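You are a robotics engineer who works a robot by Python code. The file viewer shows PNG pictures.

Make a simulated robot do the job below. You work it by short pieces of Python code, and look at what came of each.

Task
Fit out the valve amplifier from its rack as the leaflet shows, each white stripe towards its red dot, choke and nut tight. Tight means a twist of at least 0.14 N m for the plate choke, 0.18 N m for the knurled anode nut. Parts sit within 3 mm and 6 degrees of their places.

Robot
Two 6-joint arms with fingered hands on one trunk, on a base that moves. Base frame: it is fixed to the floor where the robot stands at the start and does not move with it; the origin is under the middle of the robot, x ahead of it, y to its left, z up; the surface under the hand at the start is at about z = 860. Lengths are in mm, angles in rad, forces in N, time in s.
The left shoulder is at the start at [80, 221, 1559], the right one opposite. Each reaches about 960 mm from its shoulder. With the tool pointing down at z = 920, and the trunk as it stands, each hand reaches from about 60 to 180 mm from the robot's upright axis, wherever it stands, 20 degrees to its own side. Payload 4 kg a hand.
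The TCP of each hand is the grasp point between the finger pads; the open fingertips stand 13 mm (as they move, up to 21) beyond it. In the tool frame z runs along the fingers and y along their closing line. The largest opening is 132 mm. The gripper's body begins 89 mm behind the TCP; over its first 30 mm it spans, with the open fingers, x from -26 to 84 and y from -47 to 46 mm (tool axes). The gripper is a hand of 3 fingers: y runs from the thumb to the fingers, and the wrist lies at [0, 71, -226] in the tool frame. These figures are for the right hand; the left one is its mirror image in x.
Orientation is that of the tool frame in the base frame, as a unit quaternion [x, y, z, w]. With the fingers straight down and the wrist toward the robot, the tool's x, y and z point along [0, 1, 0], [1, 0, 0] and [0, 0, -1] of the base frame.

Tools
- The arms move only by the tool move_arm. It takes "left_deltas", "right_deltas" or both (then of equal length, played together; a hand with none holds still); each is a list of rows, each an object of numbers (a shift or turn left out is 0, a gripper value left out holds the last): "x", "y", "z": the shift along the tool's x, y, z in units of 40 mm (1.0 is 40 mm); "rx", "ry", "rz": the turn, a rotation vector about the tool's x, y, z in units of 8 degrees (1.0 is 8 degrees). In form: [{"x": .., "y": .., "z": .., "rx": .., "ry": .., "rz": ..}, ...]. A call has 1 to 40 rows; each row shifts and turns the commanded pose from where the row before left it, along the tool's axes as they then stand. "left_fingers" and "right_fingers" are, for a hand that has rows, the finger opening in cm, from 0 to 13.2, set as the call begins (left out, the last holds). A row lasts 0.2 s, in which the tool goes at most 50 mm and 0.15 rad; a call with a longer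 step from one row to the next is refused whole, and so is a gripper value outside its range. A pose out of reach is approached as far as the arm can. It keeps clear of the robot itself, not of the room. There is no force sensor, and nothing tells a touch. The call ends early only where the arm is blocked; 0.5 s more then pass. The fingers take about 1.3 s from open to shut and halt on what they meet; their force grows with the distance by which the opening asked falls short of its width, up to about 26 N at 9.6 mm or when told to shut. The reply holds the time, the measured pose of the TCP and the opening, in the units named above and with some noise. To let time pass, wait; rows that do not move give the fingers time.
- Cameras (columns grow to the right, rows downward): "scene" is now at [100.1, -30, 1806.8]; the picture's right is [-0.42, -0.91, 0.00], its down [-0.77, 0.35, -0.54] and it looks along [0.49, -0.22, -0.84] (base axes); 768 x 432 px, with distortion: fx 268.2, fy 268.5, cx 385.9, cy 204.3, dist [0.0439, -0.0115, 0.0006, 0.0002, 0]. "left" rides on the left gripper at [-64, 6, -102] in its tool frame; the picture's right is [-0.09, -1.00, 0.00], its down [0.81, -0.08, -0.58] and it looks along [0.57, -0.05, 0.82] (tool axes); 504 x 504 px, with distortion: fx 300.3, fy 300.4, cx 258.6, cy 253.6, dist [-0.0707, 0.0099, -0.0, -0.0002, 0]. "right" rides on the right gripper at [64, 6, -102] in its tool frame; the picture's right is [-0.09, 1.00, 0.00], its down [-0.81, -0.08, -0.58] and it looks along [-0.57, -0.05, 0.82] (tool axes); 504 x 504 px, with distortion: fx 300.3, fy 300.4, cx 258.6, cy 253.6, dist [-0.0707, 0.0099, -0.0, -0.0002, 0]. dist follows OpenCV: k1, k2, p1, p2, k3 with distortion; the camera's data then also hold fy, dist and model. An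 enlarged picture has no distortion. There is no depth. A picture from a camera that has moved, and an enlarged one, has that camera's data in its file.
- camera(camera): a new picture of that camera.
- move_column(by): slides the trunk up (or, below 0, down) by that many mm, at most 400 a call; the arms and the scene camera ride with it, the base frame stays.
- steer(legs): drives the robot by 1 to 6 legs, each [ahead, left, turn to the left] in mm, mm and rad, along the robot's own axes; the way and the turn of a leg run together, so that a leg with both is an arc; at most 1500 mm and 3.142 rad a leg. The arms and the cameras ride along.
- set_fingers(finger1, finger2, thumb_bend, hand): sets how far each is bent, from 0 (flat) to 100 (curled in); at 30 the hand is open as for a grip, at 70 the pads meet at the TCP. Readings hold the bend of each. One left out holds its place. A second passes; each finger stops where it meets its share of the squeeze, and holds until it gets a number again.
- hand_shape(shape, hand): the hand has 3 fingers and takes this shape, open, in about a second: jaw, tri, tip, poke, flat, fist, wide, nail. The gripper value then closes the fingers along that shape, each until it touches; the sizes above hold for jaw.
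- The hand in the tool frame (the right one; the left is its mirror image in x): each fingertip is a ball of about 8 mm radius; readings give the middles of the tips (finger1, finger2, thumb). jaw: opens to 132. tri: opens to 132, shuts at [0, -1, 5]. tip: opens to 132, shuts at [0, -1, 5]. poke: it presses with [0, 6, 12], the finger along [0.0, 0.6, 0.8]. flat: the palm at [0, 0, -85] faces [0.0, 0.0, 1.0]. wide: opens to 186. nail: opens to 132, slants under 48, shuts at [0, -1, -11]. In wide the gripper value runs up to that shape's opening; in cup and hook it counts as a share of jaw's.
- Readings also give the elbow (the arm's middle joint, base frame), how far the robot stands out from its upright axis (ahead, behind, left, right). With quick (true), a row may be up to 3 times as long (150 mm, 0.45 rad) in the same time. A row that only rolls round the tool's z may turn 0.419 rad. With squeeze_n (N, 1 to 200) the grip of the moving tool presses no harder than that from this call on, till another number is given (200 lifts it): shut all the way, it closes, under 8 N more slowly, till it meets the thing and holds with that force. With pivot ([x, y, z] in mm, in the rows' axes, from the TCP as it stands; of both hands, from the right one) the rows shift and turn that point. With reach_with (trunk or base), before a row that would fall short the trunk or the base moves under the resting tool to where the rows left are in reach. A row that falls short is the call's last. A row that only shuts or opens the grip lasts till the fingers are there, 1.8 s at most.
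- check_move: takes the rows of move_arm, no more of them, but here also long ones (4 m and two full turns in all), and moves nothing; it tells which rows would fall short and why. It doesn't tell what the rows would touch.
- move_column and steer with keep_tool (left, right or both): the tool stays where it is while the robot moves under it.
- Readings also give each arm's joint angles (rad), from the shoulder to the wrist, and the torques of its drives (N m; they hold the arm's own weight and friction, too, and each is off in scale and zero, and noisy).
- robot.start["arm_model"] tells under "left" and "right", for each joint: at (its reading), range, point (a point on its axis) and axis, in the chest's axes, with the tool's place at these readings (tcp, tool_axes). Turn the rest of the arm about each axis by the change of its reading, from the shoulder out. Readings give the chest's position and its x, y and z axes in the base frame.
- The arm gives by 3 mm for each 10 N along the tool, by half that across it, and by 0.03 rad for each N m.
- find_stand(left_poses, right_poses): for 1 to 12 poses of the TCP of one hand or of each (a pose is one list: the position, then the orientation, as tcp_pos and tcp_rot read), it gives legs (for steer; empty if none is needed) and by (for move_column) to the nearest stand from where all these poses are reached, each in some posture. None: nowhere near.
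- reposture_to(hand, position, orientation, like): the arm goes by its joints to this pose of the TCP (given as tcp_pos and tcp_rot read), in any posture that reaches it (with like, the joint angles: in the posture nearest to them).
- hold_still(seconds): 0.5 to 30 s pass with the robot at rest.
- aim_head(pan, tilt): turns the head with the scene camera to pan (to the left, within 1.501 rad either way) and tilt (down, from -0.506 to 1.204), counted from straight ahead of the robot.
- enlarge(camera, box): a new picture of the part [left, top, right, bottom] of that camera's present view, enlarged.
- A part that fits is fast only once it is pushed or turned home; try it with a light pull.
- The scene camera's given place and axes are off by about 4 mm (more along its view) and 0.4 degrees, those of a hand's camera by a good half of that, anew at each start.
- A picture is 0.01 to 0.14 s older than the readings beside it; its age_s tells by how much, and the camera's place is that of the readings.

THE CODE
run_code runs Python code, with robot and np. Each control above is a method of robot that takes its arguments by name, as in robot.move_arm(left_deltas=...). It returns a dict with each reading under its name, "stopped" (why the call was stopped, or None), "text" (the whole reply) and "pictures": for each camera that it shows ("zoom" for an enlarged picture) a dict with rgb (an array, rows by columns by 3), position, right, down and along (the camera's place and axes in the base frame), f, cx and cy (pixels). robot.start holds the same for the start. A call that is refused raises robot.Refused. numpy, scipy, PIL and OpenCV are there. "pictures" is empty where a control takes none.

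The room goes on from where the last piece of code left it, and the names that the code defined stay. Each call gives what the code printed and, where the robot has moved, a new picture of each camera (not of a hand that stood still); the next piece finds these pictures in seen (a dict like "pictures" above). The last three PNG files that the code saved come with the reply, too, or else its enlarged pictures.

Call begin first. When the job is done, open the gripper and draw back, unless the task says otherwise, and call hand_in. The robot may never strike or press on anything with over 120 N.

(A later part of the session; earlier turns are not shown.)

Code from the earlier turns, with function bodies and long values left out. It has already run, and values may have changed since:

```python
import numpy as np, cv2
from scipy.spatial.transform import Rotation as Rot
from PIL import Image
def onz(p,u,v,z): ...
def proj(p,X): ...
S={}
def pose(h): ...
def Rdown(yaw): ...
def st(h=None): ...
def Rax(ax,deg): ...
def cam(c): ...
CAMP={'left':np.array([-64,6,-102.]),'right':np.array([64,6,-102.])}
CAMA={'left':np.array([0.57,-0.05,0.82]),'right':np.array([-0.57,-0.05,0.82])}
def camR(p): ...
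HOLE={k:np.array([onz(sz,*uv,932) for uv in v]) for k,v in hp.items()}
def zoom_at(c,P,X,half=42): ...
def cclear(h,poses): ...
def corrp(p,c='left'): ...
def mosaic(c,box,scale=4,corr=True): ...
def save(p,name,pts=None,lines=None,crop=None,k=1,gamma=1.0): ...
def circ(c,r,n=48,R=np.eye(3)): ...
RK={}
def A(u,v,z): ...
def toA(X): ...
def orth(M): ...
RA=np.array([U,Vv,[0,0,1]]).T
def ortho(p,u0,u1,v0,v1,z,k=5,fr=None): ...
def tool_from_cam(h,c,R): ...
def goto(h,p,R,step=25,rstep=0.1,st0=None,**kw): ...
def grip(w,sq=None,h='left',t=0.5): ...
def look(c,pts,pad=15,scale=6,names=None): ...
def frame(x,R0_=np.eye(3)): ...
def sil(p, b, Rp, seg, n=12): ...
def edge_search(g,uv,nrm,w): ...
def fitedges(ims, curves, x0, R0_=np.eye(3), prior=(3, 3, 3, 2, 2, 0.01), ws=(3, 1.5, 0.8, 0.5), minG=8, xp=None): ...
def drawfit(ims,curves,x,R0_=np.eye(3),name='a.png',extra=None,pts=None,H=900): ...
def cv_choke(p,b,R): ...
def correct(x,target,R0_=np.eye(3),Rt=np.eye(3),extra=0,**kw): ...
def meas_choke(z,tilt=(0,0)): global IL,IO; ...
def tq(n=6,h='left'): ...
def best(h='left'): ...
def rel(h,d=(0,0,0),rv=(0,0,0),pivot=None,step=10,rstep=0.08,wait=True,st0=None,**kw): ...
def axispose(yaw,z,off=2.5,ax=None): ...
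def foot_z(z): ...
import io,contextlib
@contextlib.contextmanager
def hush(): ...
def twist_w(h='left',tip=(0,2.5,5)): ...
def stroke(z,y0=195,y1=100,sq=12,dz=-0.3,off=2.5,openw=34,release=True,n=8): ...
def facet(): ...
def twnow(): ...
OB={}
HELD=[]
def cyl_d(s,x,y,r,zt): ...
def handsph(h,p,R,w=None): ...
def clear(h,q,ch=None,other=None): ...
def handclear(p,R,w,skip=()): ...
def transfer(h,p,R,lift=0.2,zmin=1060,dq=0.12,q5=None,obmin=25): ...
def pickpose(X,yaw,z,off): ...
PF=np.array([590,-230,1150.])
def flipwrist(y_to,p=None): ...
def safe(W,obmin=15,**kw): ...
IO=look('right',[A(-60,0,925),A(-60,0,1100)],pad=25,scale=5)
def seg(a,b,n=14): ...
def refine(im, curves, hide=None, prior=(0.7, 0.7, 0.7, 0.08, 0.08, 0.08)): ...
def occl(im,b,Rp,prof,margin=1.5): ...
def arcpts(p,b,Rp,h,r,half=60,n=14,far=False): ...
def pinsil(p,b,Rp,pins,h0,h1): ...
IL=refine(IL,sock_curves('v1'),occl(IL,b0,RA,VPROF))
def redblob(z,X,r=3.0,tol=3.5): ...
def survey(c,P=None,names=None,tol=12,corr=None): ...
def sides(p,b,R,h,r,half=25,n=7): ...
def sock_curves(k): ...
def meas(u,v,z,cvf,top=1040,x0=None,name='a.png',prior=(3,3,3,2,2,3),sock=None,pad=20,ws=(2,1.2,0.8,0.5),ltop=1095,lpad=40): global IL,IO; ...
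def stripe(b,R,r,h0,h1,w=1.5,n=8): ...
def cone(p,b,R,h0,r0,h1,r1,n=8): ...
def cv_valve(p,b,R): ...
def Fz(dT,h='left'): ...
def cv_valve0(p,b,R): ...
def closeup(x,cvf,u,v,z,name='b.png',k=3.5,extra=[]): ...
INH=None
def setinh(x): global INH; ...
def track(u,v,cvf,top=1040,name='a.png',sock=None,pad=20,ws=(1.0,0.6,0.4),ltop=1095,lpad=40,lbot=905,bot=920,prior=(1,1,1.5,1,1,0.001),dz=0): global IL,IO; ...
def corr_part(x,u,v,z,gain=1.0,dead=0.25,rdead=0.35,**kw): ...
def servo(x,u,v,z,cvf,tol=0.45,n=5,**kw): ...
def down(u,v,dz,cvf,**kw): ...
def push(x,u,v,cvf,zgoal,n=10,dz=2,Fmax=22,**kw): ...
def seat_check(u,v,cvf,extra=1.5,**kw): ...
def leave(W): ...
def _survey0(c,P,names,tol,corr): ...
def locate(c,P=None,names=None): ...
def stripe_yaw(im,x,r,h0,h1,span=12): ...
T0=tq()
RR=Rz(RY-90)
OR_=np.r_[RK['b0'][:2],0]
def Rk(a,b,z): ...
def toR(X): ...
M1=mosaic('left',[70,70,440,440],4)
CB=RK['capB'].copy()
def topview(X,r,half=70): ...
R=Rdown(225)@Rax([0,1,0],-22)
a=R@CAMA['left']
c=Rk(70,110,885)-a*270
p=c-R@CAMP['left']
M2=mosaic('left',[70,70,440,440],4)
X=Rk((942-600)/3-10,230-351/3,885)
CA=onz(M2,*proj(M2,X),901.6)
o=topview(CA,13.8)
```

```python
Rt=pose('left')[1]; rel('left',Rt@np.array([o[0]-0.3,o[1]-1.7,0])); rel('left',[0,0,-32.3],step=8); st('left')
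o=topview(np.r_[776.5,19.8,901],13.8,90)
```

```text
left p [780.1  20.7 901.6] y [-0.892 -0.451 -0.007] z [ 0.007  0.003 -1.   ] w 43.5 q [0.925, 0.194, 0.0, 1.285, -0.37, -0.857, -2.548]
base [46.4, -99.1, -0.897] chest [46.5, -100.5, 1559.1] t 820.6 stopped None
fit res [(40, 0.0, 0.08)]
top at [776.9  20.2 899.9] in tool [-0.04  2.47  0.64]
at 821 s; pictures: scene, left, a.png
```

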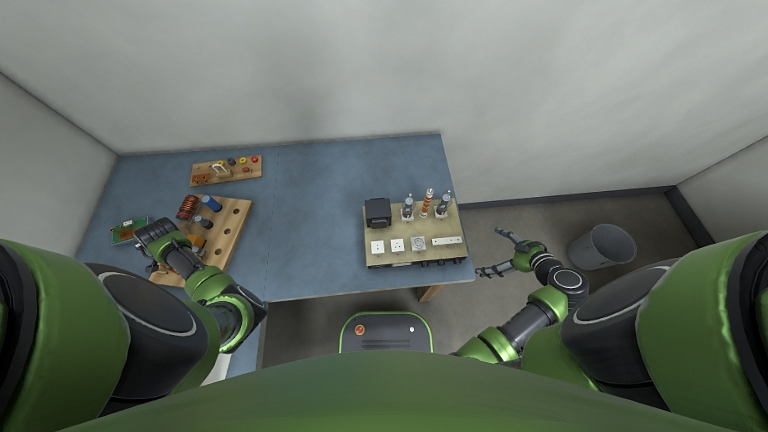

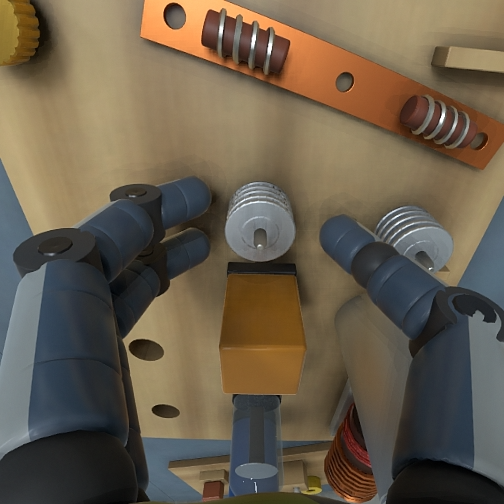

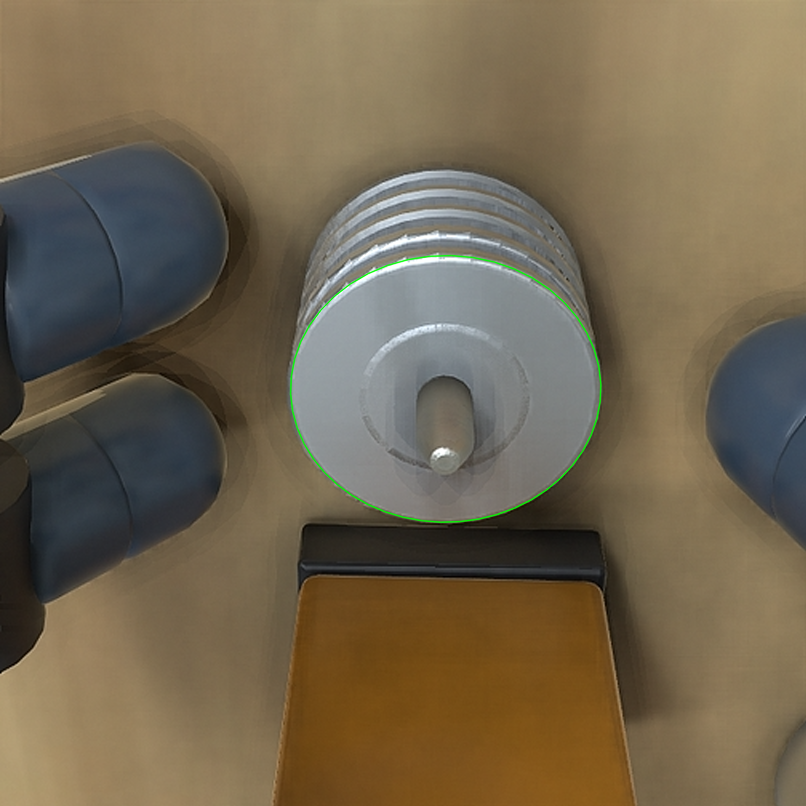

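```python
rel('left',[0,0,-1.6]); grip(34); grip(0,sq=5,t=1.0); grip(0,sq=18,t=0.5)
rel('left',[0,0,20],step=5); p,R=pose('left'); print(S['left_fingertips'])
o=topview(p+R@[0,2,-1],13.8,90)
```

```text
grip 33.3 [[-12.4, 24.9, 5.4], [12.3, 25.7, 5.1], [0.6, -25.6, 4.1]] [60.0, 60.0, 60.0]
grip 19.0 [[-11.7, 17.8, 6.0], [12.1, 18.3, 6.5], [0.4, -19.4, 3.8]] [64.0, 64.0, 64.0]
grip 19.7 [[-11.8, 18.1, 5.6], [11.9, 16.5, 5.1], [0.3, -18.3, 1.8]] [64.0, 65.0, 64.0]
[[-11.8, 18.1, 5.6], [11.9, 16.5, 5.1], [0.3, -18.3, 1.8]]
fit res [(40, -0.0, 0.11)]
top at [776.8  20.1 921.8] in tool [ 0.22  2.19 -2.34]
at 829 s; pictures: scene, left, a.png
```

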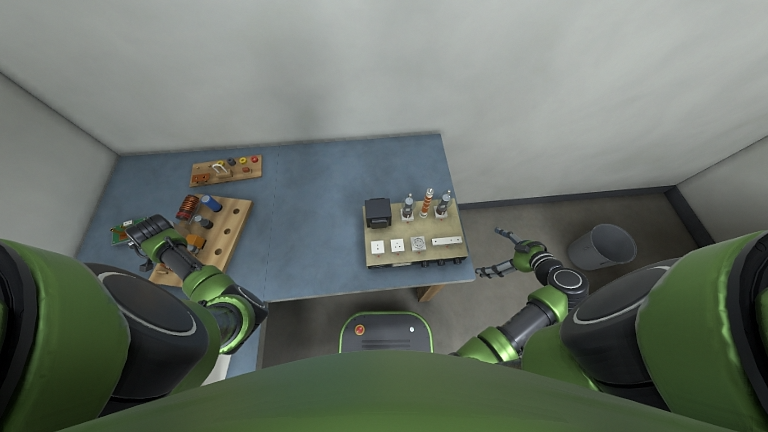

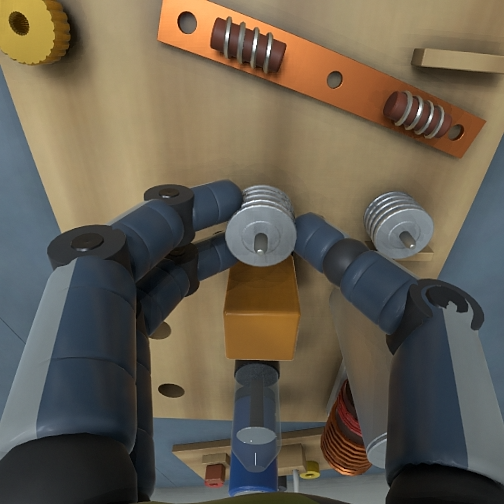

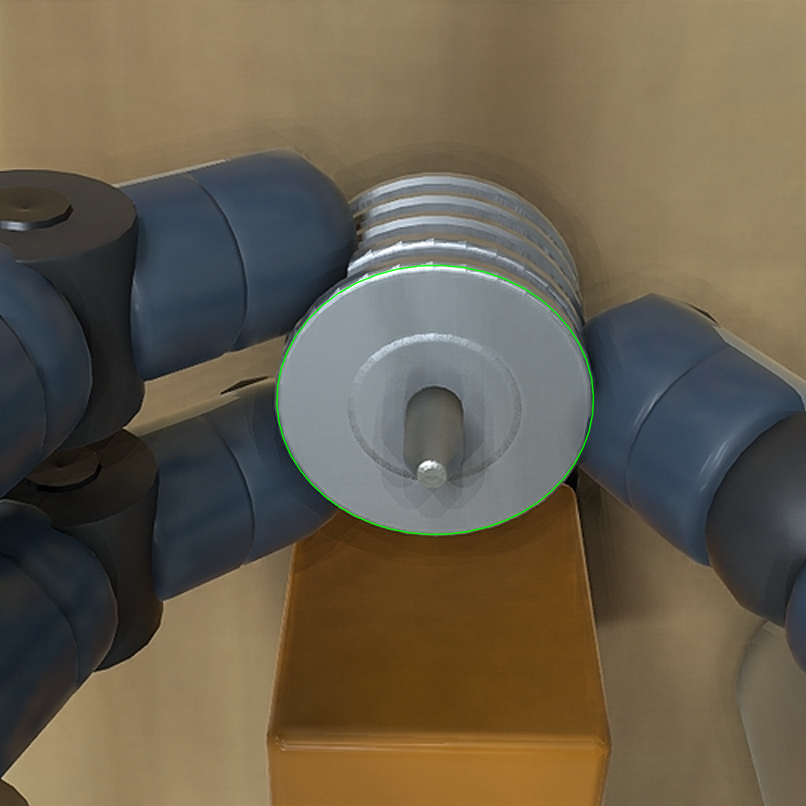

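```python
HELD[:]=[(0,2,6,14)]
p,R=pose('left')
leave([(p+[0,0,80],R)])
safe([(np.array([690,-40,1110.]),Rdown(207)),(PF,Rdown(207)),(np.array([420,-380,1160.]),Rdown(170)),(A(-60,-10,1150),Rdown(148))])
safe([pickpose(A(-60,0,0),148,1103,2.0)],obmin=8,step=12); st('left')
IO=look('right',[A(-60,0,1025),A(-60,0,1125),A(0,0,1100)],pad=22,scale=6); IL=look('left',[A(-60,0,905),A(-60,0,1115)],pad=45,scale=5)
drawfit([IO,IL],lambda p,b,R:[circ(A(-60,0,1032.5),12.7),circ(A(-60,0,1075),4.5)],np.zeros(6),pts=[A(-60,0,z) for z in range(1050,1130,10)],H=1000)
```

```text
{'leaf': 93, 'wall': 340, 'z': 1001, 'arm': 161, 'heldz': 1003, 'ob': 49, 'err': np.float64(0.0), 'margin': 0.11}
{'leaf': 303, 'wall': 328, 'z': 1081, 'arm': 164, 'heldz': 1083, 'ob': 7, 'err': np.float64(0.0), 'margin': 0.38}
Traceback (most recent call last):
  File "code100", line 6, in <module>
    safe([pickpose(A(-60,0,0),148,1103,2.0)],obmin=8,step=12); st('left')
    ~~~~^^^^^^^^^^^^^^^^^^^^^^^^^^^^^^^^^^^^^^^^^^^^^^^^^^^^^
AssertionError: {'leaf': 303, 'wall': 328, 'z': 1081, 'arm': 164, 'heldz': 1083, 'ob': 7, 'err': np.float64(0.0), 'margin': 0.38}
at 838 s; pictures: scene, left
```

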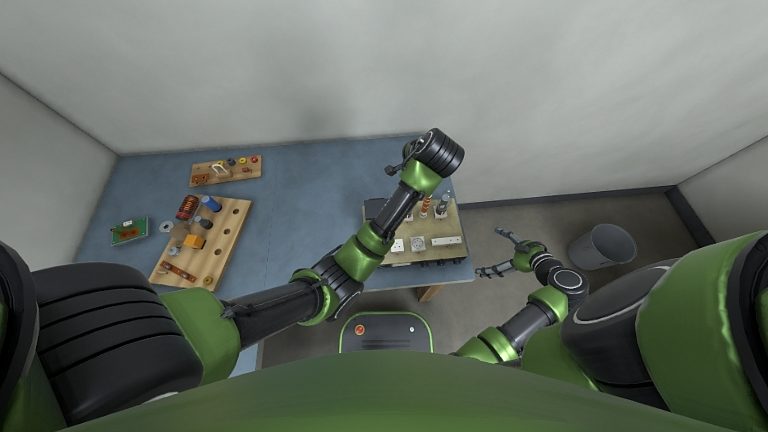

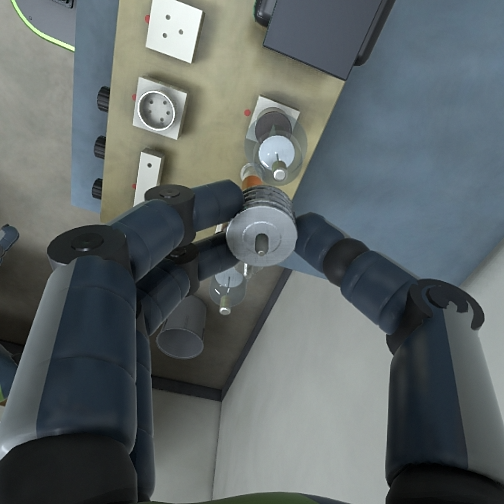

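```python
safe([pickpose(A(-60,0,0),148,1103,2.0)],obmin=4,step=12); st('left')
IO=look('right',[A(-60,0,1025),A(-60,0,1125),A(0,0,1100)],pad=22,scale=6); IL=look('left',[A(-60,0,905),A(-60,0,1115)],pad=45,scale=5)
drawfit([IO,IL],lambda p,b,R:[circ(A(-60,0,1032.5),12.7),circ(A(-60,0,1075),4.5)],np.zeros(6),pts=[A(-60,0,z) for z in range(1050,1130,10)],H=1000)
```

```text
{'leaf': 303, 'wall': 328, 'z': 1081, 'arm': 164, 'heldz': 1083, 'ob': 7, 'err': np.float64(0.0), 'margin': 0.38}
left p [ 292.7 -532.8 1102.9] y [-0.846  0.534 -0.003] z [ 0.    -0.004 -1.   ] w 19.9 q [-0.749, 0.297, 0.0, 1.735, -0.606, -1.635, -2.225]
base [46.4, -99.1, -0.897] chest [44.8, -101.6, 1558.4] t 839.7 stopped None
locate right 14 ['cap', 'coil', 'd_cap', 'd_coil', 'd_relay', 'd_small', 'd_v1', 'd_v2', 'relay'] err 0.17 [-1.2 -0.3 -0.4  0.6 -0.7 -0.3]
locate left 4 ['d_v1', 'relay'] err 0.01 [ 0.  -0.3 -0.3 -0.5  0.  -1.3]
at 840 s; pictures: scene, left, a.png
```

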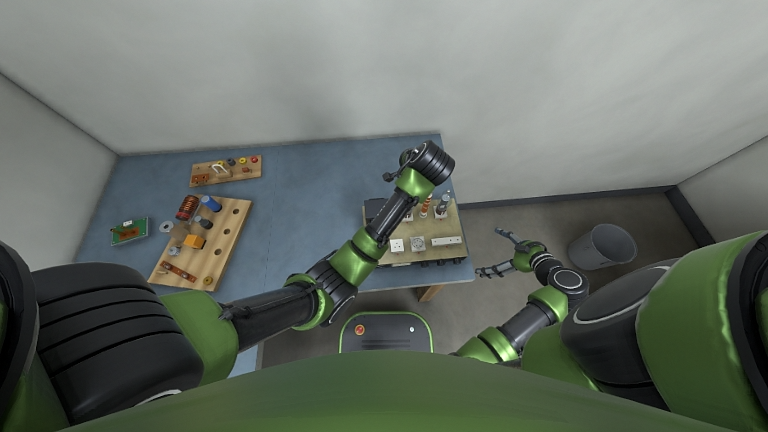

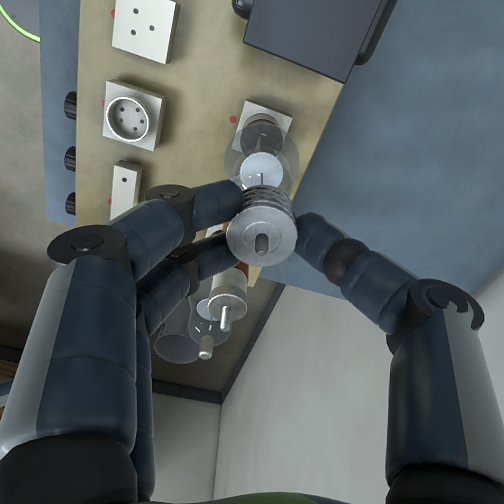

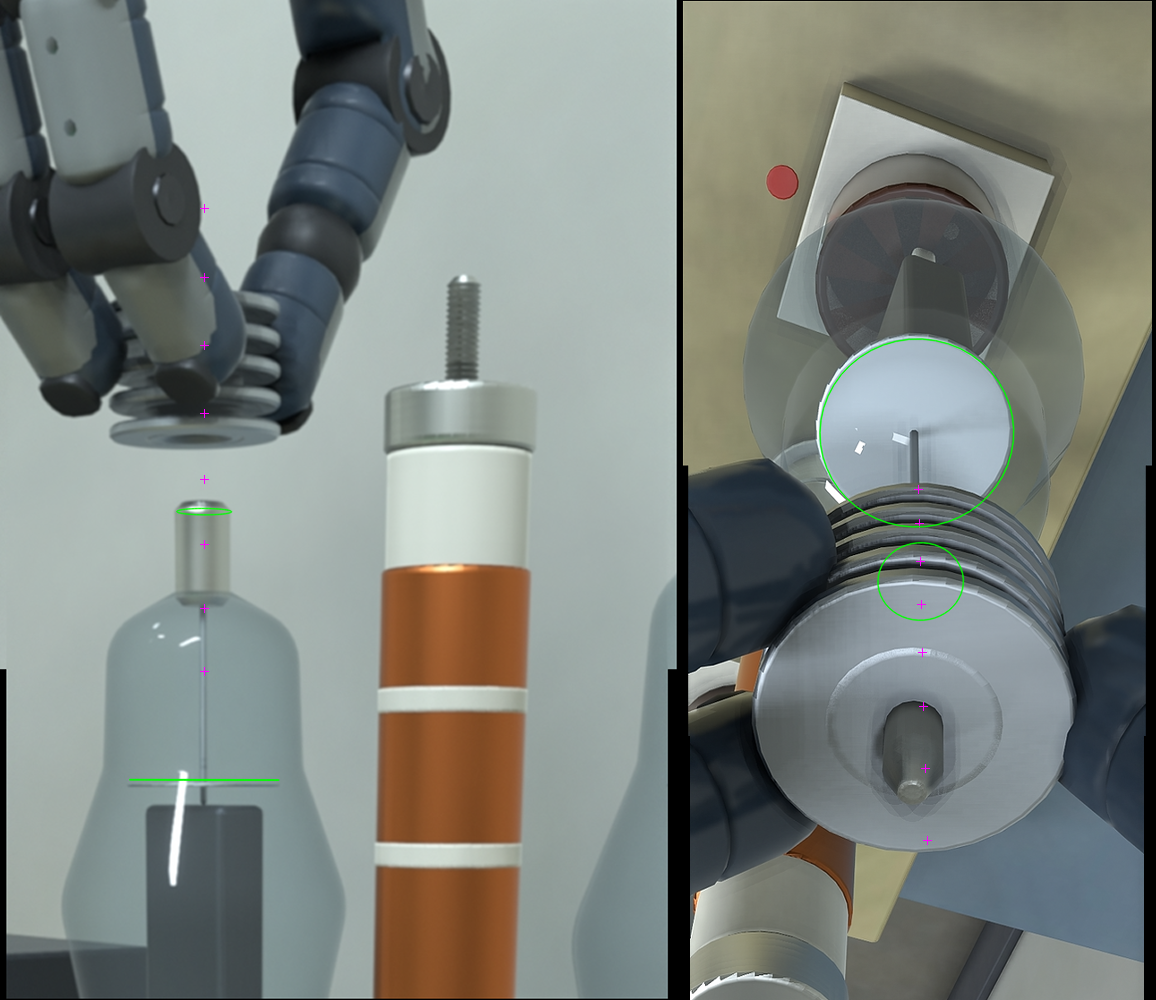

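```python
def cv_cap(p,b,R):
    if p['cam']=='right': return [*sil(p,b,R,(0.5,1.5,14),4),arcpts(p,b,R,0,13.7,65,16,True)]
    return [circ(b+20*R[:,2],13.75,40,R)[:-1],arcpts(p,b,R,0.3,13.9,40,12),*sil(p,b,R,(21.5,27,2.5),6)]
def ref_top(u):
    global IO,IL
    b=A(u,0,0); I3=np.eye(3)
    with hush():
        IO=refine(IO,[*sil(IO,b,I3,(1062.5,1068,4.5),6),*sil(IO,b,I3,(1036,1050,16.6),6)],prior=(0.7,0.7,0.05,.01,.01,.01))
        IL=refine(IL,[arcpts(IL,b,I3,1031.9,12.8,105,24),circ(HOLE['d_v1' if u<0 else 'd_v2'][0],3.1,16)[:-1]],prior=(0.7,0.7,0.4,.06,.06,.06))
def track_top(u,cvf,x0=None,name='a.png',ws=(1.0,0.6,0.4),prior=(1,1,1.5,1.5,1.5,0.001),ref=ref_top,otop=1120,extra=None):
    global IO,IL
    with hush():
        IO=look('right',[A(u,0,1030),A(u,0,otop)],pad=24,scale=6); IL=look('left',[A(u,0,905),A(u,0,1115)],pad=45,scale=5)
    c0=IO['c'].copy(),IL['c'].copy(); ref(u)
    if x0 is None:
        b=IL['c']+IL['R']@INH[0]; Rp=IL['R']@INH[1]; x0=np.r_[b,np.degrees(Rot.from_matrix(Rp@RA.T).as_rotvec())]
    buf=io.StringIO()
    with contextlib.redirect_stdout(buf): x=fitedges([IO,IL],cvf,x0,RA,prior=prior,ws=ws)
    if ws[0]>1.6: print(buf.getvalue())
    print('part',(toA(x[:3])-[u,0,0]).round(2),'rot',x[3:].round(2),'| vs predicted',(x-x0)[:5].round(2),'ref',(IO['c']-c0[0]).round(1),(IL['c']-c0[1]).round(1))
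    if name: drawfit([IO,IL],cvf,x,RA,extra=extra if extra is not None else [circ(A(u,0,1031.9),12.8),circ(A(u,0,1075.3),4.5)],name=name,H=900)
    setinh(x); return x
xk=track_top(-60,cv_cap,x0=np.r_[A(-60.5,-1,1086.6),0,0,0],ws=(2,1.2,0.6,0.4),prior=(3,3,3,3,3,0.001))
```

```text
fit res [(4, 0.08, 0.02), (4, -0.0, 0.03), (16, -0.03, 0.06), (40, -0.02, 0.1), (12, -0.07, 0.11), (5, 0.0, 0.02), (6, 0.01, 0.0)]

part [  -1.51   -0.32 1086.25] rot [-0.46 -1.09  0.  ] | vs predicted [ 1.2   0.2  -0.35 -0.46 -1.09] ref [-0.1 -0.3 -0. ] [ 0.9 -0.4  0.9]
at 840 s; pictures: a.png
```

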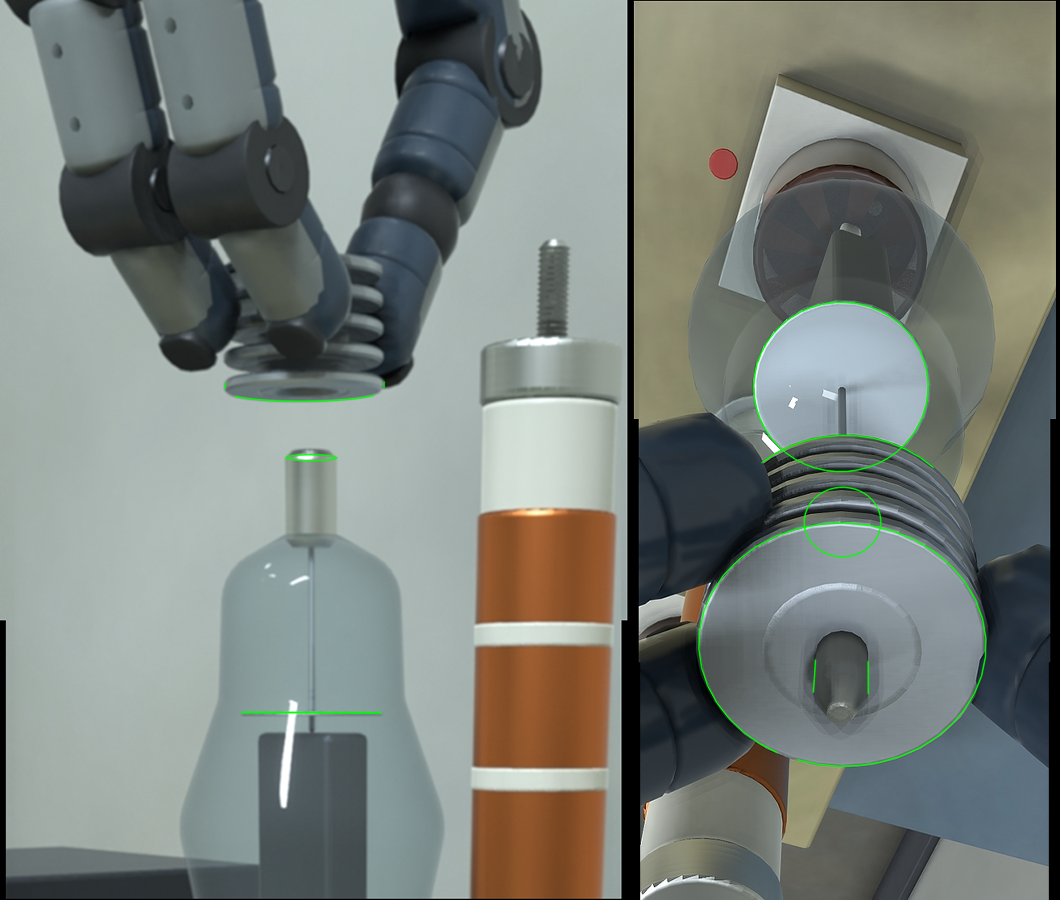

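```python
def servo_top(x,u,z,cvf,tol=0.55,n=4,**kw):
    for i in range(n):
        e=(toA(x[:3])-[u,0,0])[:2]
        if np.linalg.norm(e)<tol and np.abs(x[3:5]).max()<1.0 and abs(x[5])<0.6 and abs(x[2]-z)<1.3: break
        corr_part(x,u,0,z,gain=1.0 if np.linalg.norm(e)>2 else 0.75,rdead=0.5); x=track_top(u,cvf,**kw)
    return x
def push_top(u,cvf,zgoal,n=8,dz=2,Fmax=20,**kw):
    for i in range(n):
        s_=rel('left',[0,0,-dz],step=2); x=track_top(u,cvf,**kw); F=Fz(tq(4)-T0)
        print('   tcp z',pose('left')[0][2],'F',F.round(1),s_,S['left_fingertips'])
        if x[2]<zgoal or -F[2]>Fmax or s_ or np.abs(x[3:5]).max()>4: break
    return x
xk=servo_top(xk,-60,1078.8,cv_cap); T0=tq()
if np.linalg.norm((toA(xk[:3])-[-60,0,0])[:2])<0.9: xk=push_top(-60,cv_cap,1060,n=1,dz=5.5)
```

```text
part [  -0.05   -0.25 1079.76] rot [-0.34 -0.35 -0.  ] | vs predicted [ 0.02  0.02  0.06 -0.02  0.04] ref [-0.1 -0.4 -0. ] [ 0.7 -0.3  0.8]
part [  -0.33   -0.34 1074.17] rot [-0.4  -0.49 -0.02] | vs predicted [ 0.1   0.02  0.15 -0.09 -0.14] ref [-0.1 -0.3 -0. ] [ 1.  -0.1  0.6]
   tcp z 1090.9 F [ 0.1  0.  -0.1] None [[-11.7, 16.6, 4.2], [11.7, 15.9, 5.3], [0.3, -18.3, 1.8]]
at 847 s; pictures: scene, left, a.png
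```

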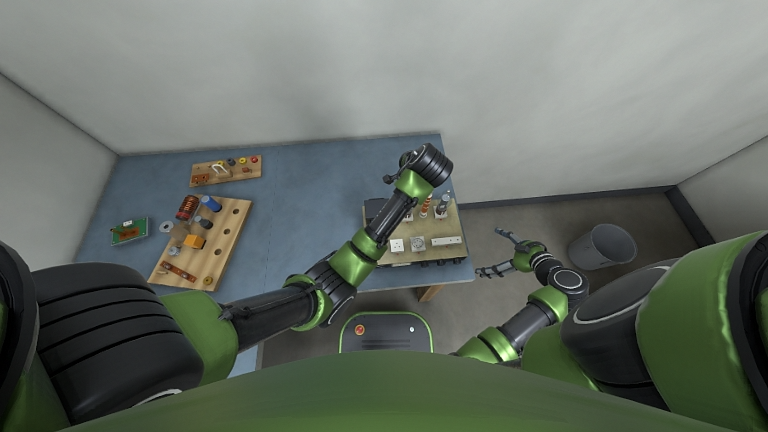

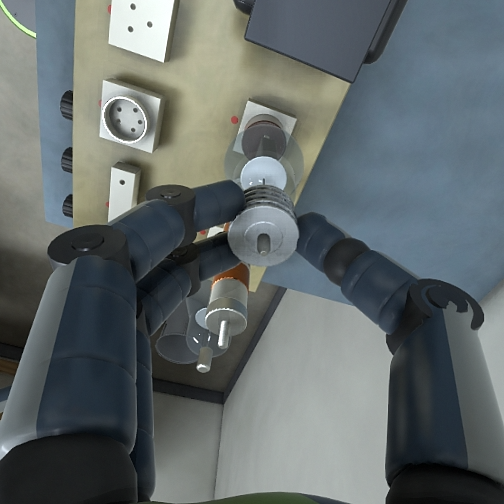

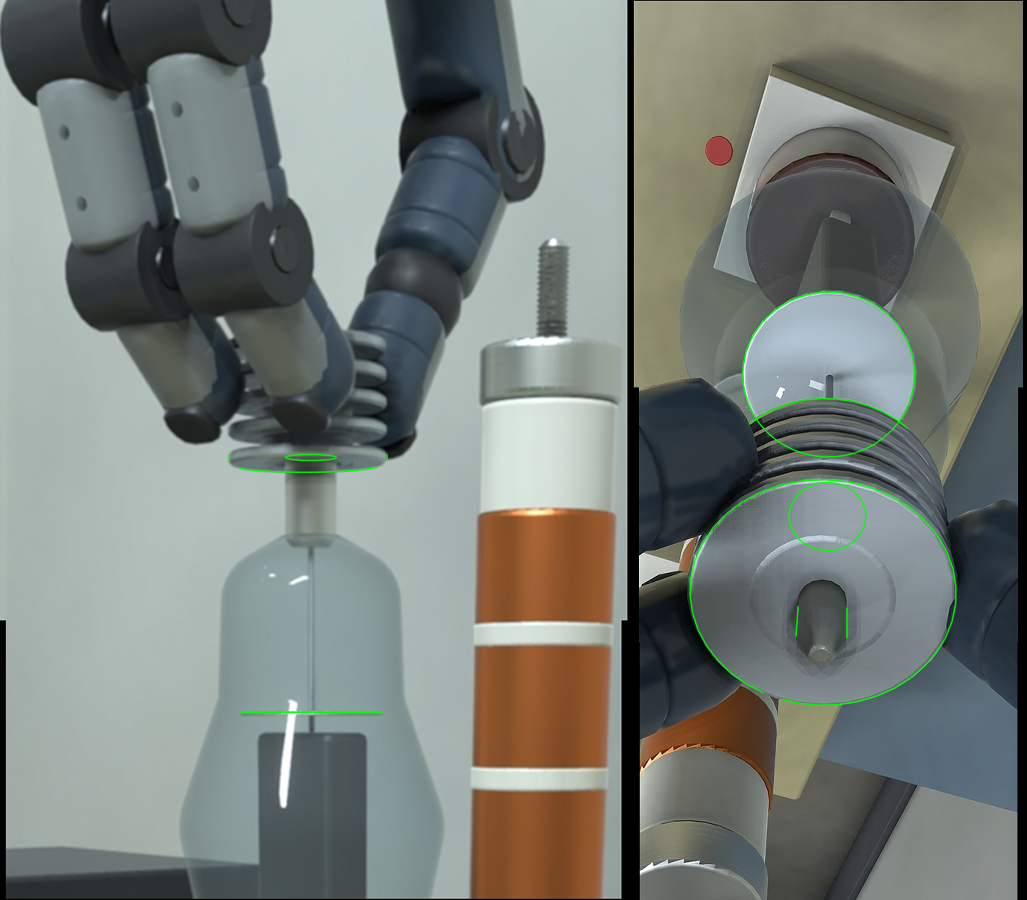

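```python
def ref_top(u):
    global IO,IL
    b=A(u,0,0); I3=np.eye(3)
    with hush():
        IO=refine(IO,[*sil(IO,b,I3,(1036,1050,16.6),10)],prior=(0.7,0.7,0.05,.01,.01,.01))
        IL=refine(IL,[arcpts(IL,b,I3,1031.9,12.8,95,24),circ(HOLE['d_v1' if u<0 else 'd_v2'][0],3.1,16)[:-1]],prior=(0.7,0.7,0.4,.06,.06,.06))
xk=push_top(-60,cv_cap,1060,n=9,dz=2,Fmax=15,ref=ref_top,ws=(1.4,0.8,0.4))
```

```text
part [  -0.6     0.12 1072.28] rot [ 0.66  0.47 -0.03] | vs predicted [0.46 0.04 0.1  1.04 0.95] ref [-0.3 -0.2 -0. ] [ 0.8 -0.1  0.4]
   tcp z 1089.1 F [ 0.1  0.2 -0. ] None [[-11.7, 16.6, 4.2], [11.8, 16.5, 5.6], [0.3, -19.5, 4.4]]
part [  -0.34   -0.23 1069.73] rot [-0.56  0.89  0.01] | vs predicted [-0.21 -0.47 -0.47 -1.21  0.45] ref [-0.3 -0.4 -0. ] [ 0.6 -0.3  0.6]
   tcp z 1086.7 F [-0.1  0.9 -0.3] None [[-11.7, 16.6, 4.2], [11.8, 16.5, 5.6], [0.3, -19.5, 4.4]]
part [  -0.22    0.38 1068.09] rot [-0.9   1.61  0.02] | vs predicted [-0.17  0.11  0.02 -0.35  0.78] ref [-0.4 -0.3 -0. ] [ 0.1 -0.7  0.9]
   tcp z 1085.5 F [ 0.2 -0.1 -0.2] None [[-11.7, 16.6, 4.2], [11.8, 16.5, 5.6], [0.3, -19.5, 4.4]]
part [   0.31   -0.13 1066.28] rot [-1.37  1.71  0.02] | vs predicted [-0.05 -0.03 -0.08 -0.43  0.13] ref [-0.4 -0.3 -0. ] [ 0.3 -0.8  1. ]
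   tcp z 1082.3 F [ 0.1  0.1 -0.1] None [[-11.7, 16.6, 4.2], [11.8, 16.5, 5.6], [0.3, -19.5, 4.4]]
part [   0.04   -0.13 1065.64] rot [-1.38  0.97 -0.01] | vs predicted [-0.06  0.15  0.4   0.01 -0.76] ref [-0.4 -0.3 -0. ] [ 0.1 -0.1  0.9]
   tcp z 1081.1 F [-0.   0.2 -2.6] None [[-11.7, 16.6, 4.2], [11.8, 16.5, 5.6], [0.5, -18.4, 3.8]]
part [   0.04   -0.06 1065.56] rot [-1.26  0.69 -0.01] | vs predicted [-0.11  0.11  0.36  0.17 -0.28] ref [-0.4 -0.3 -0. ] [ 0.1 -0.1  0.9]
   tcp z 1080.7 F [ 0.3 -0.3 -6. ] None [[-11.7, 16.6, 4.2], [11.8, 16.5, 5.6], [0.5, -18.4, 3.8]]
part [   0.01   -0.06 1065.53] rot [-1.52  1.04 -0.  ] | vs predicted [ 0.11  0.27  0.87 -0.05  0.39] ref [-0.4  0.1 -0. ] [0.  0.  0.3]
   tcp z 1082.0 F [-0.1  0.3 -8.6] None [[-11.8, 17.2, 3.8], [11.8, 16.5, 5.6], [0.5, -18.4, 3.8]]
part [   0.02   -0.02 1065.42] rot [-0.91  0.57  0.03] | vs predicted [ 0.13  0.07  0.33  0.69 -0.5 ] ref [-0.4  0.1 -0. ] [0.3 0.1 0.3]
   tcp z 1081.6 F [ -0.8  -0.2 -12.5] None [[-11.8, 17.2, 3.8], [11.8, 16.5, 5.6], [0.5, -18.4, 3.8]]
part [   0.06    0.05 1065.49] rot [-1.37  0.46  0.01] | vs predicted [ 0.07  0.14  0.85 -0.43 -0.13] ref [-0.4  0.2 -0. ] [0.6 0.2 0.2]
   tcp z 1080.5 F [-0.2  0.8 -5.4] None [[-11.8, 17.2, 3.8], [11.8, 16.5, 5.6], [0.5, -18.4, 3.8]]
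at 875 s; pictures: scene, left, a.png
```

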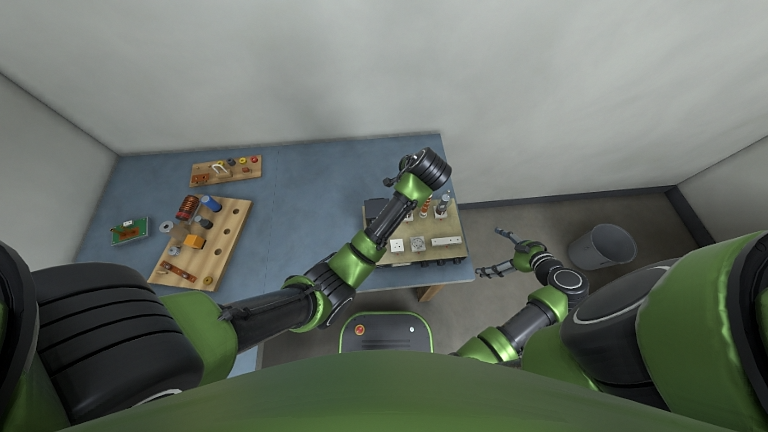

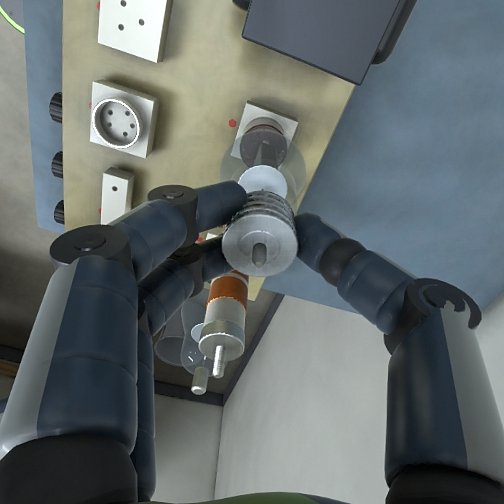

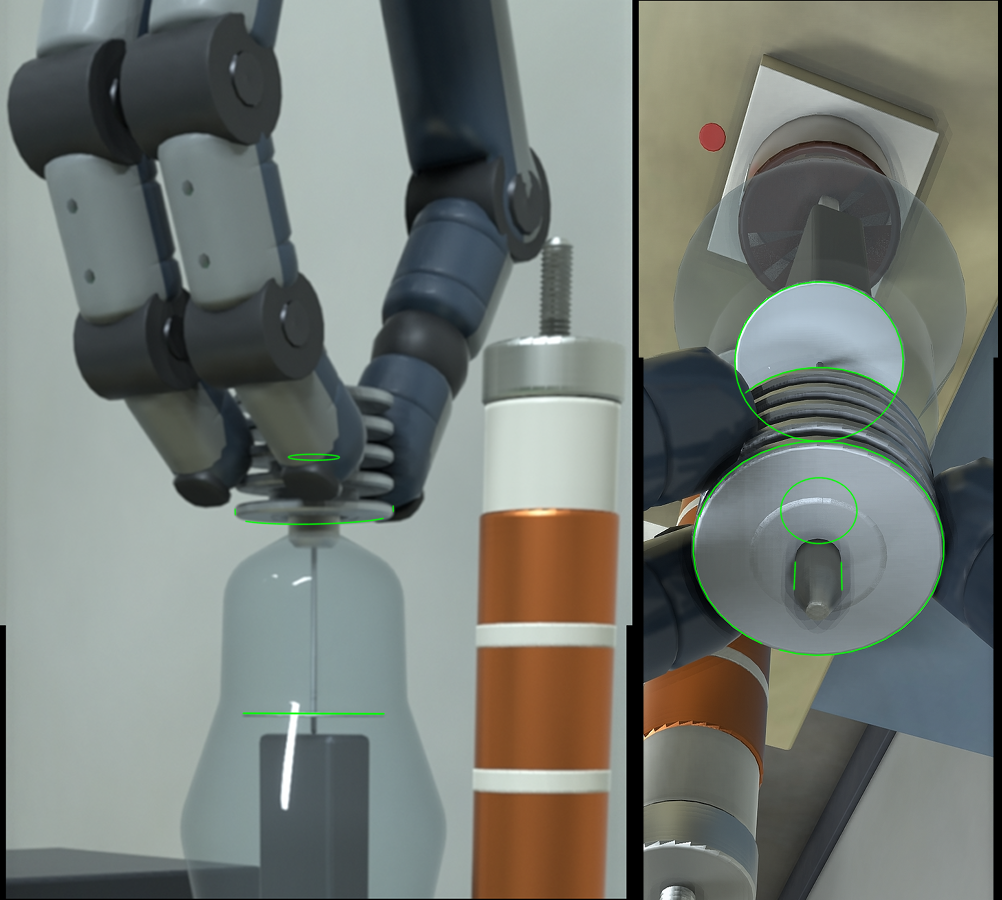

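```python
for i in range(5):
    rel('left',[0,0,1.5],step=2); F=Fz(tq(3)-T0); print(F.round(1))
    if F[2]>-0.5: break
grip(46); HELD[:]=[]
p,R=pose('left'); leave([(p+[0,0,45],R)])
IO=look('right',[A(-60,0,1050),A(-60,0,1100),A(60,0,1060)],pad=22,scale=6)
save(IO,'a.png',k=1.3,lines=[circ(A(-60,0,1085.5),13.75),circ(A(-60,0,1065.5),13.75),circ(A(0,0,1085.5),11)])
```

```text
[-0.3  0.6 -3.8]
[ 0.1  0.1 -0.3]
grip 47.0 [[-12.5, 31.2, 5.0], [12.2, 31.1, 5.0], [0.1, -32.4, 4.1]] [56.0, 56.0, 56.0]
locate right 14 ['cap', 'coil', 'd_cap', 'd_coil', 'd_relay', 'd_small', 'd_v1', 'd_v2', 'relay'] err 0.15 [-0.2 -0.3 -0.4  0.4  1.2  0.7]
at 884 s; pictures: scene, left, a.png
```

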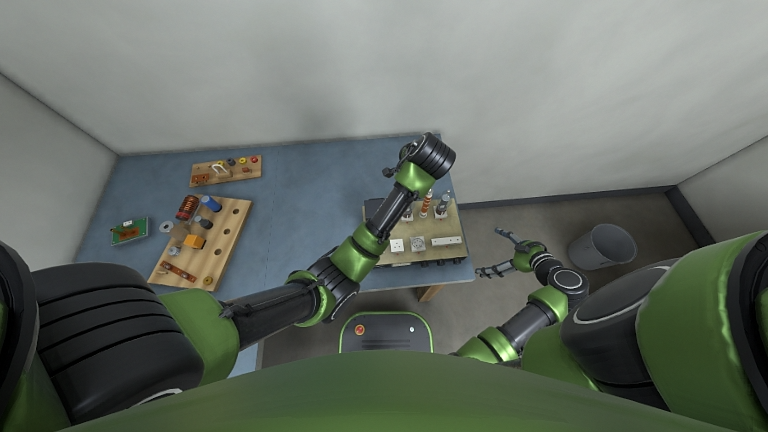

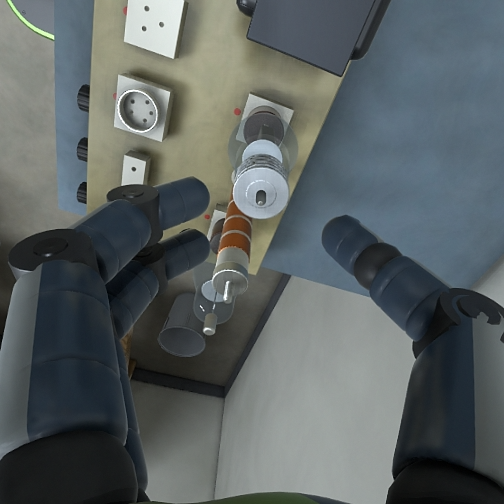

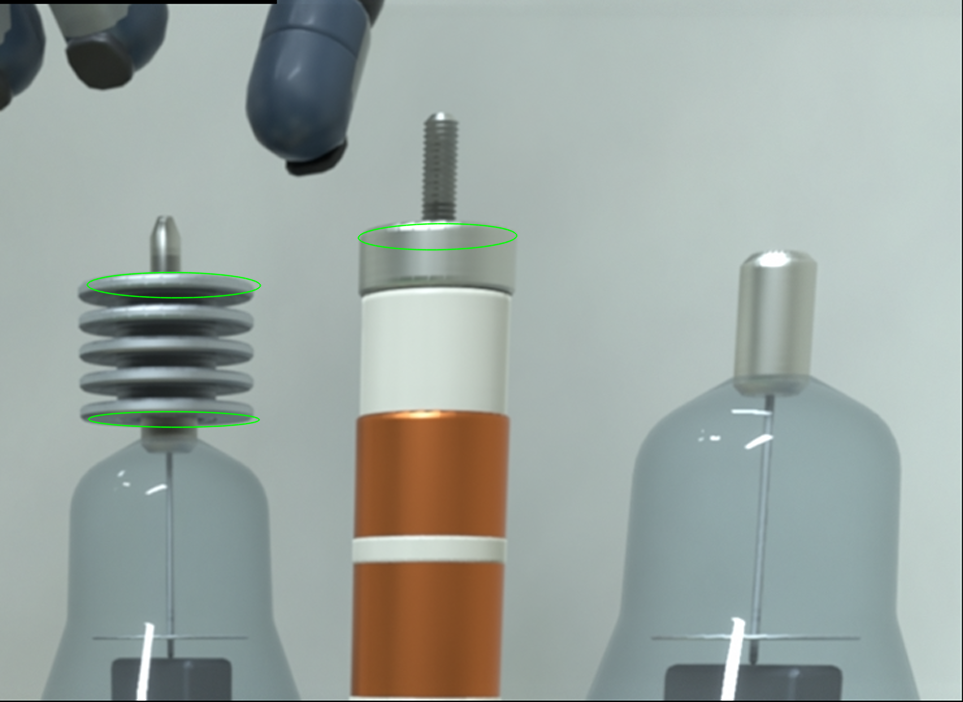

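```python
OB['v1']=(*A(-60,0,0)[:2],25,1060); OB['k1']=(*A(-60,0,0)[:2],14,1097); OB['v2']=(*A(60,0,0)[:2],25,1060); OB['k2']=(*A(60,0,0)[:2],5,1077)
for i,b_ in enumerate((168,180,192,200)): OB['rail%d'%i]=(*Rk(124,b_,0)[:2],3,895)
print(handclear(*pickpose(CB,205,900,2),44),handclear(*pickpose(CB,205,900,2),20))
safe([(A(-60,-10,1160),Rdown(148)),(np.array([420,-380,1160.]),Rdown(170)),(PF,Rdown(207)),(np.array([760,0,1080.]),Rdown(207)),pickpose(CB,205,1010,2)],left_fingers=4.4)
o=topview(CB,13.75)
```

```text
[('rrelay', 2.0), ('rail3', 5.4), ('rail0', 9.1)] [('rail0', -1.5), ('rrelay', 3.0), ('rail3', 4.3)]
{'leaf': 92, 'wall': 269, 'z': 988, 'arm': 161, 'ob': 39, 'err': np.float64(0.0), 'margin': 0.11}
fit res [(40, 0.01, 0.1)]
top at [841.7  47.6 900.3] in tool [  5.51   3.4  111.11]
at 891 s; pictures: scene, left, a.png
```

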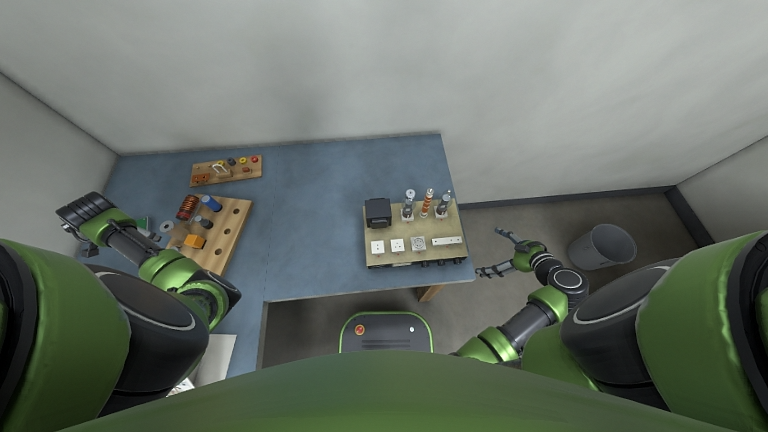

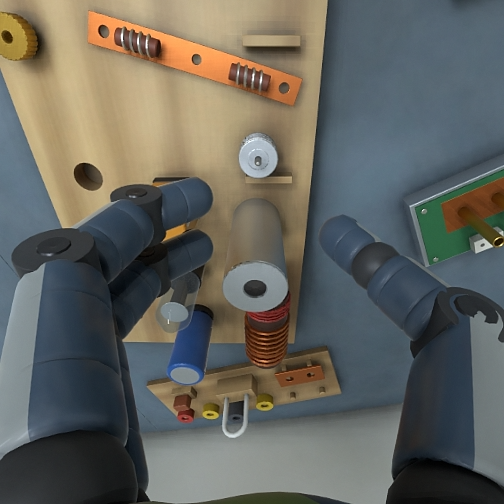

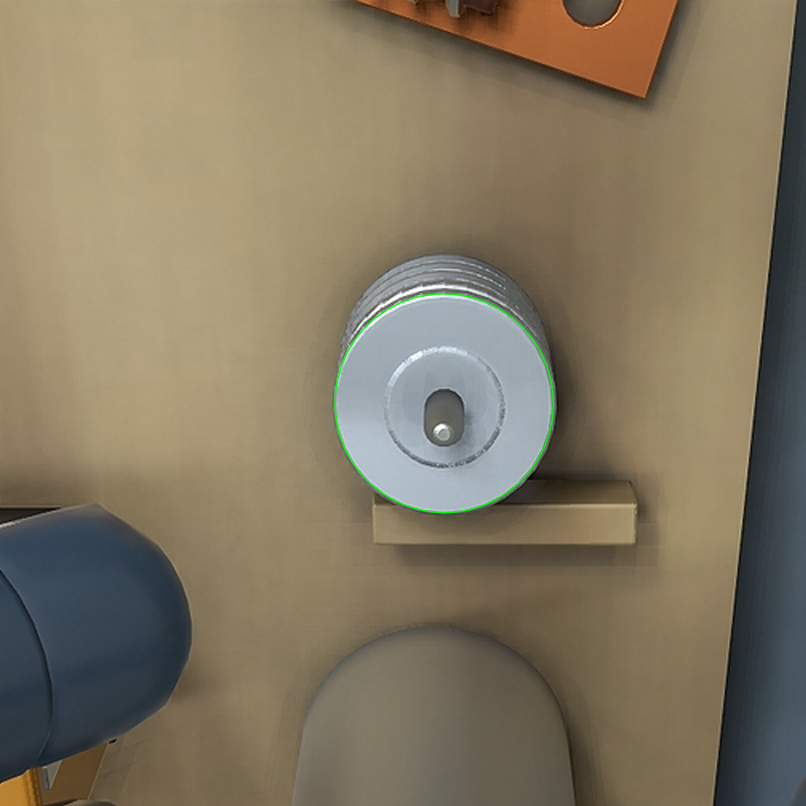

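```python
CB=np.array([840.5,47.3,901.2])
for y in (203,200,198,196,194): print(y,handclear(*pickpose(CB,y,900,2),38),handclear(*pickpose(CB,y,900,2),20),cclear('left',[pickpose(CB,y,960,2),pickpose(CB,y,900,2)]))
```

```text
203 [('rail3', 3.6), ('rrelay', 4.1), ('rail0', 6.4)] [('rail0', -1.4), ('rail3', 3.4), ('rail2', 4.3)] {'leaf': 86, 'wall': 270, 'z': 878, 'arm': 295, 'ob': 3, 'err': np.float64(0.0), 'margin': 0.27}
200 [('rail3', 2.2), ('rrelay', 6.8), ('rail2', 7.1)] [('rail0', -0.3), ('rail3', 2.4), ('rail2', 3.3)] {'leaf': 84, 'wall': 271, 'z': 878, 'arm': 295, 'ob': 3, 'err': np.float64(0.0), 'margin': 0.19}
198 [('rail3', 1.2), ('rail2', 6.3), ('rail0', 8.2)] [('rail0', 0.3), ('rail3', 1.8), ('rail2', 2.6)] {'leaf': 83, 'wall': 273, 'z': 878, 'arm': 295, 'ob': 2, 'err': np.float64(0.0), 'margin': 0.14}
196 [('rail3', 0.2), ('rail2', 5.5), ('rail0', 8.9)] [('rail0', 1.0), ('rail3', 1.1), ('rail2', 1.9)] {'leaf': 82, 'wall': 274, 'z': 878, 'arm': 295, 'ob': 1, 'err': np.float64(0.0), 'margin': 0.09}
194 [('rail3', -0.8), ('rail2', 4.7), ('rail0', 9.6)] [('rail3', 0.5), ('rail2', 1.2), ('rail0', 1.7)] {'leaf': 81, 'wall': 275, 'z': 878, 'arm': 295, 'ob': 0, 'err': np.float64(0.0), 'margin': 0.04}
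at 891 s; pictures: none, as the robot has not moved
```

```python
goto('left',*pickpose(CB,199,965,2),step=15,left_fingers=4.0)
o=topview(CB,13.75)
rel('left',pose('left')[1]@np.array([o[0]+1.0,o[1]-2,0])+[0,0,-(o[2]-30)],step=10)
o=topview(CB,13.75)
```

```text
fit res [(40, 0.01, 0.13)]
top at [839.2  47.1 901.9] in tool [-2.11  2.18 62.05]
fit res [(40, -0.01, 0.13)]
top at [840.7  47.2 901.7] in tool [-1.37  0.59 31.42]
at 895 s; pictures: scene, left, a.png
```

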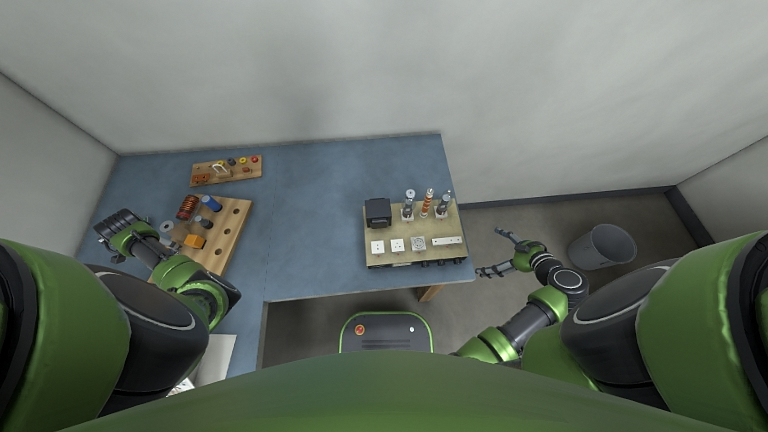

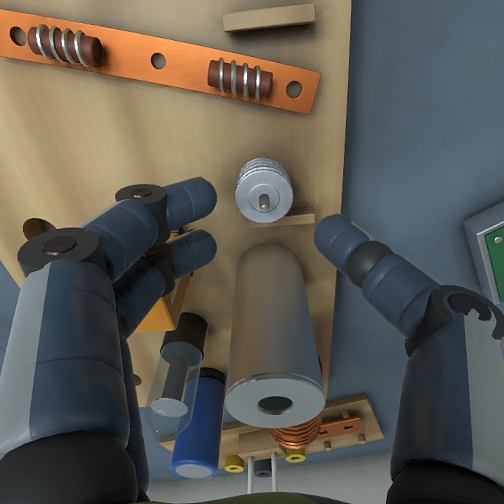

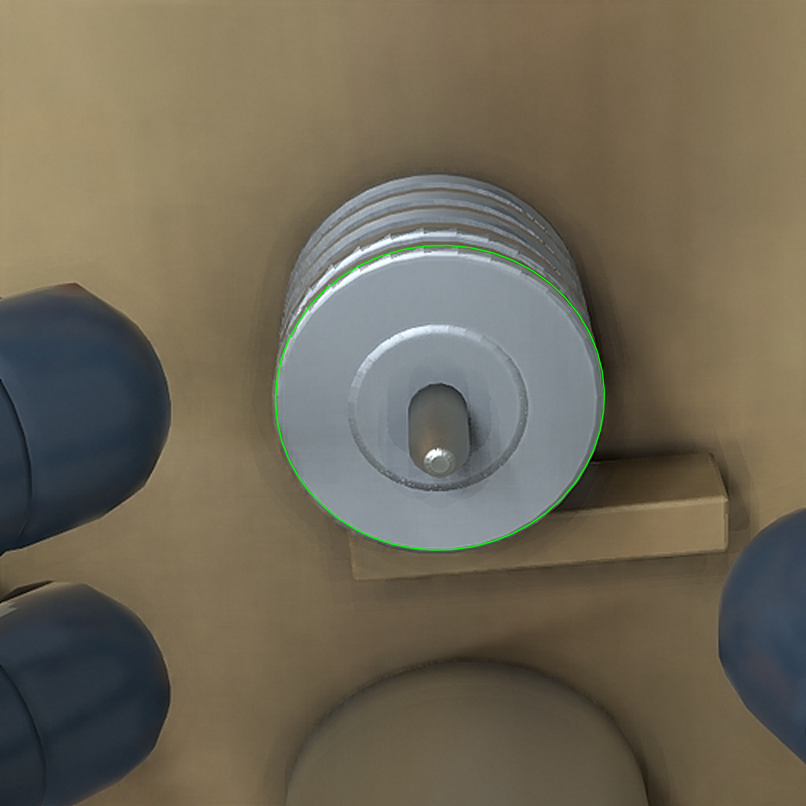

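```python
rel('left',pose('left')[1]@np.array([o[0]-0.5,o[1]-2,0])); rel('left',[0,0,-(o[2]+0.8)],step=6)
o=topview(CB,13.75,90)
assert abs(o[0])<2.5 and abs(o[1]-2)<2.5 and -3<o[2]<1.5
grip(34); grip(0,sq=5,t=1.0); grip(0,sq=18,t=0.5)
rel('left',[0,0,20],step=5); p,R=pose('left'); print(S['left_fingertips'])
o=topview(p+R@[0,2,-1.5],13.75,90)
```

```text
fit res [(40, 0.01, 0.07)]
top at [841.   46.7 901.7] in tool [ 0.11  2.44 -0.44]
grip 32.9 [[-12.3, 24.9, 6.0], [12.6, 24.7, 6.2], [0.0, -25.7, 4.1]] [60.0, 60.0, 60.0]
grip 21.3 [[-12.0, 18.1, 5.0], [12.1, 18.6, 5.9], [0.5, -19.1, 4.0]] [64.0, 64.0, 63.0]
grip 22.0 [[-11.2, 16.7, 5.2], [11.6, 17.9, 5.2], [0.5, -18.2, 3.2]] [64.0, 65.0, 63.0]
[[-11.2, 16.7, 5.2], [11.6, 17.9, 5.2], [0.5, -18.2, 3.2]]
fit res [(38, -0.0, 0.14)]
top at [840.   47.1 921.7] in tool [ 0.85  2.25 -0.71]
at 906 s; pictures: scene, left, a.png
```

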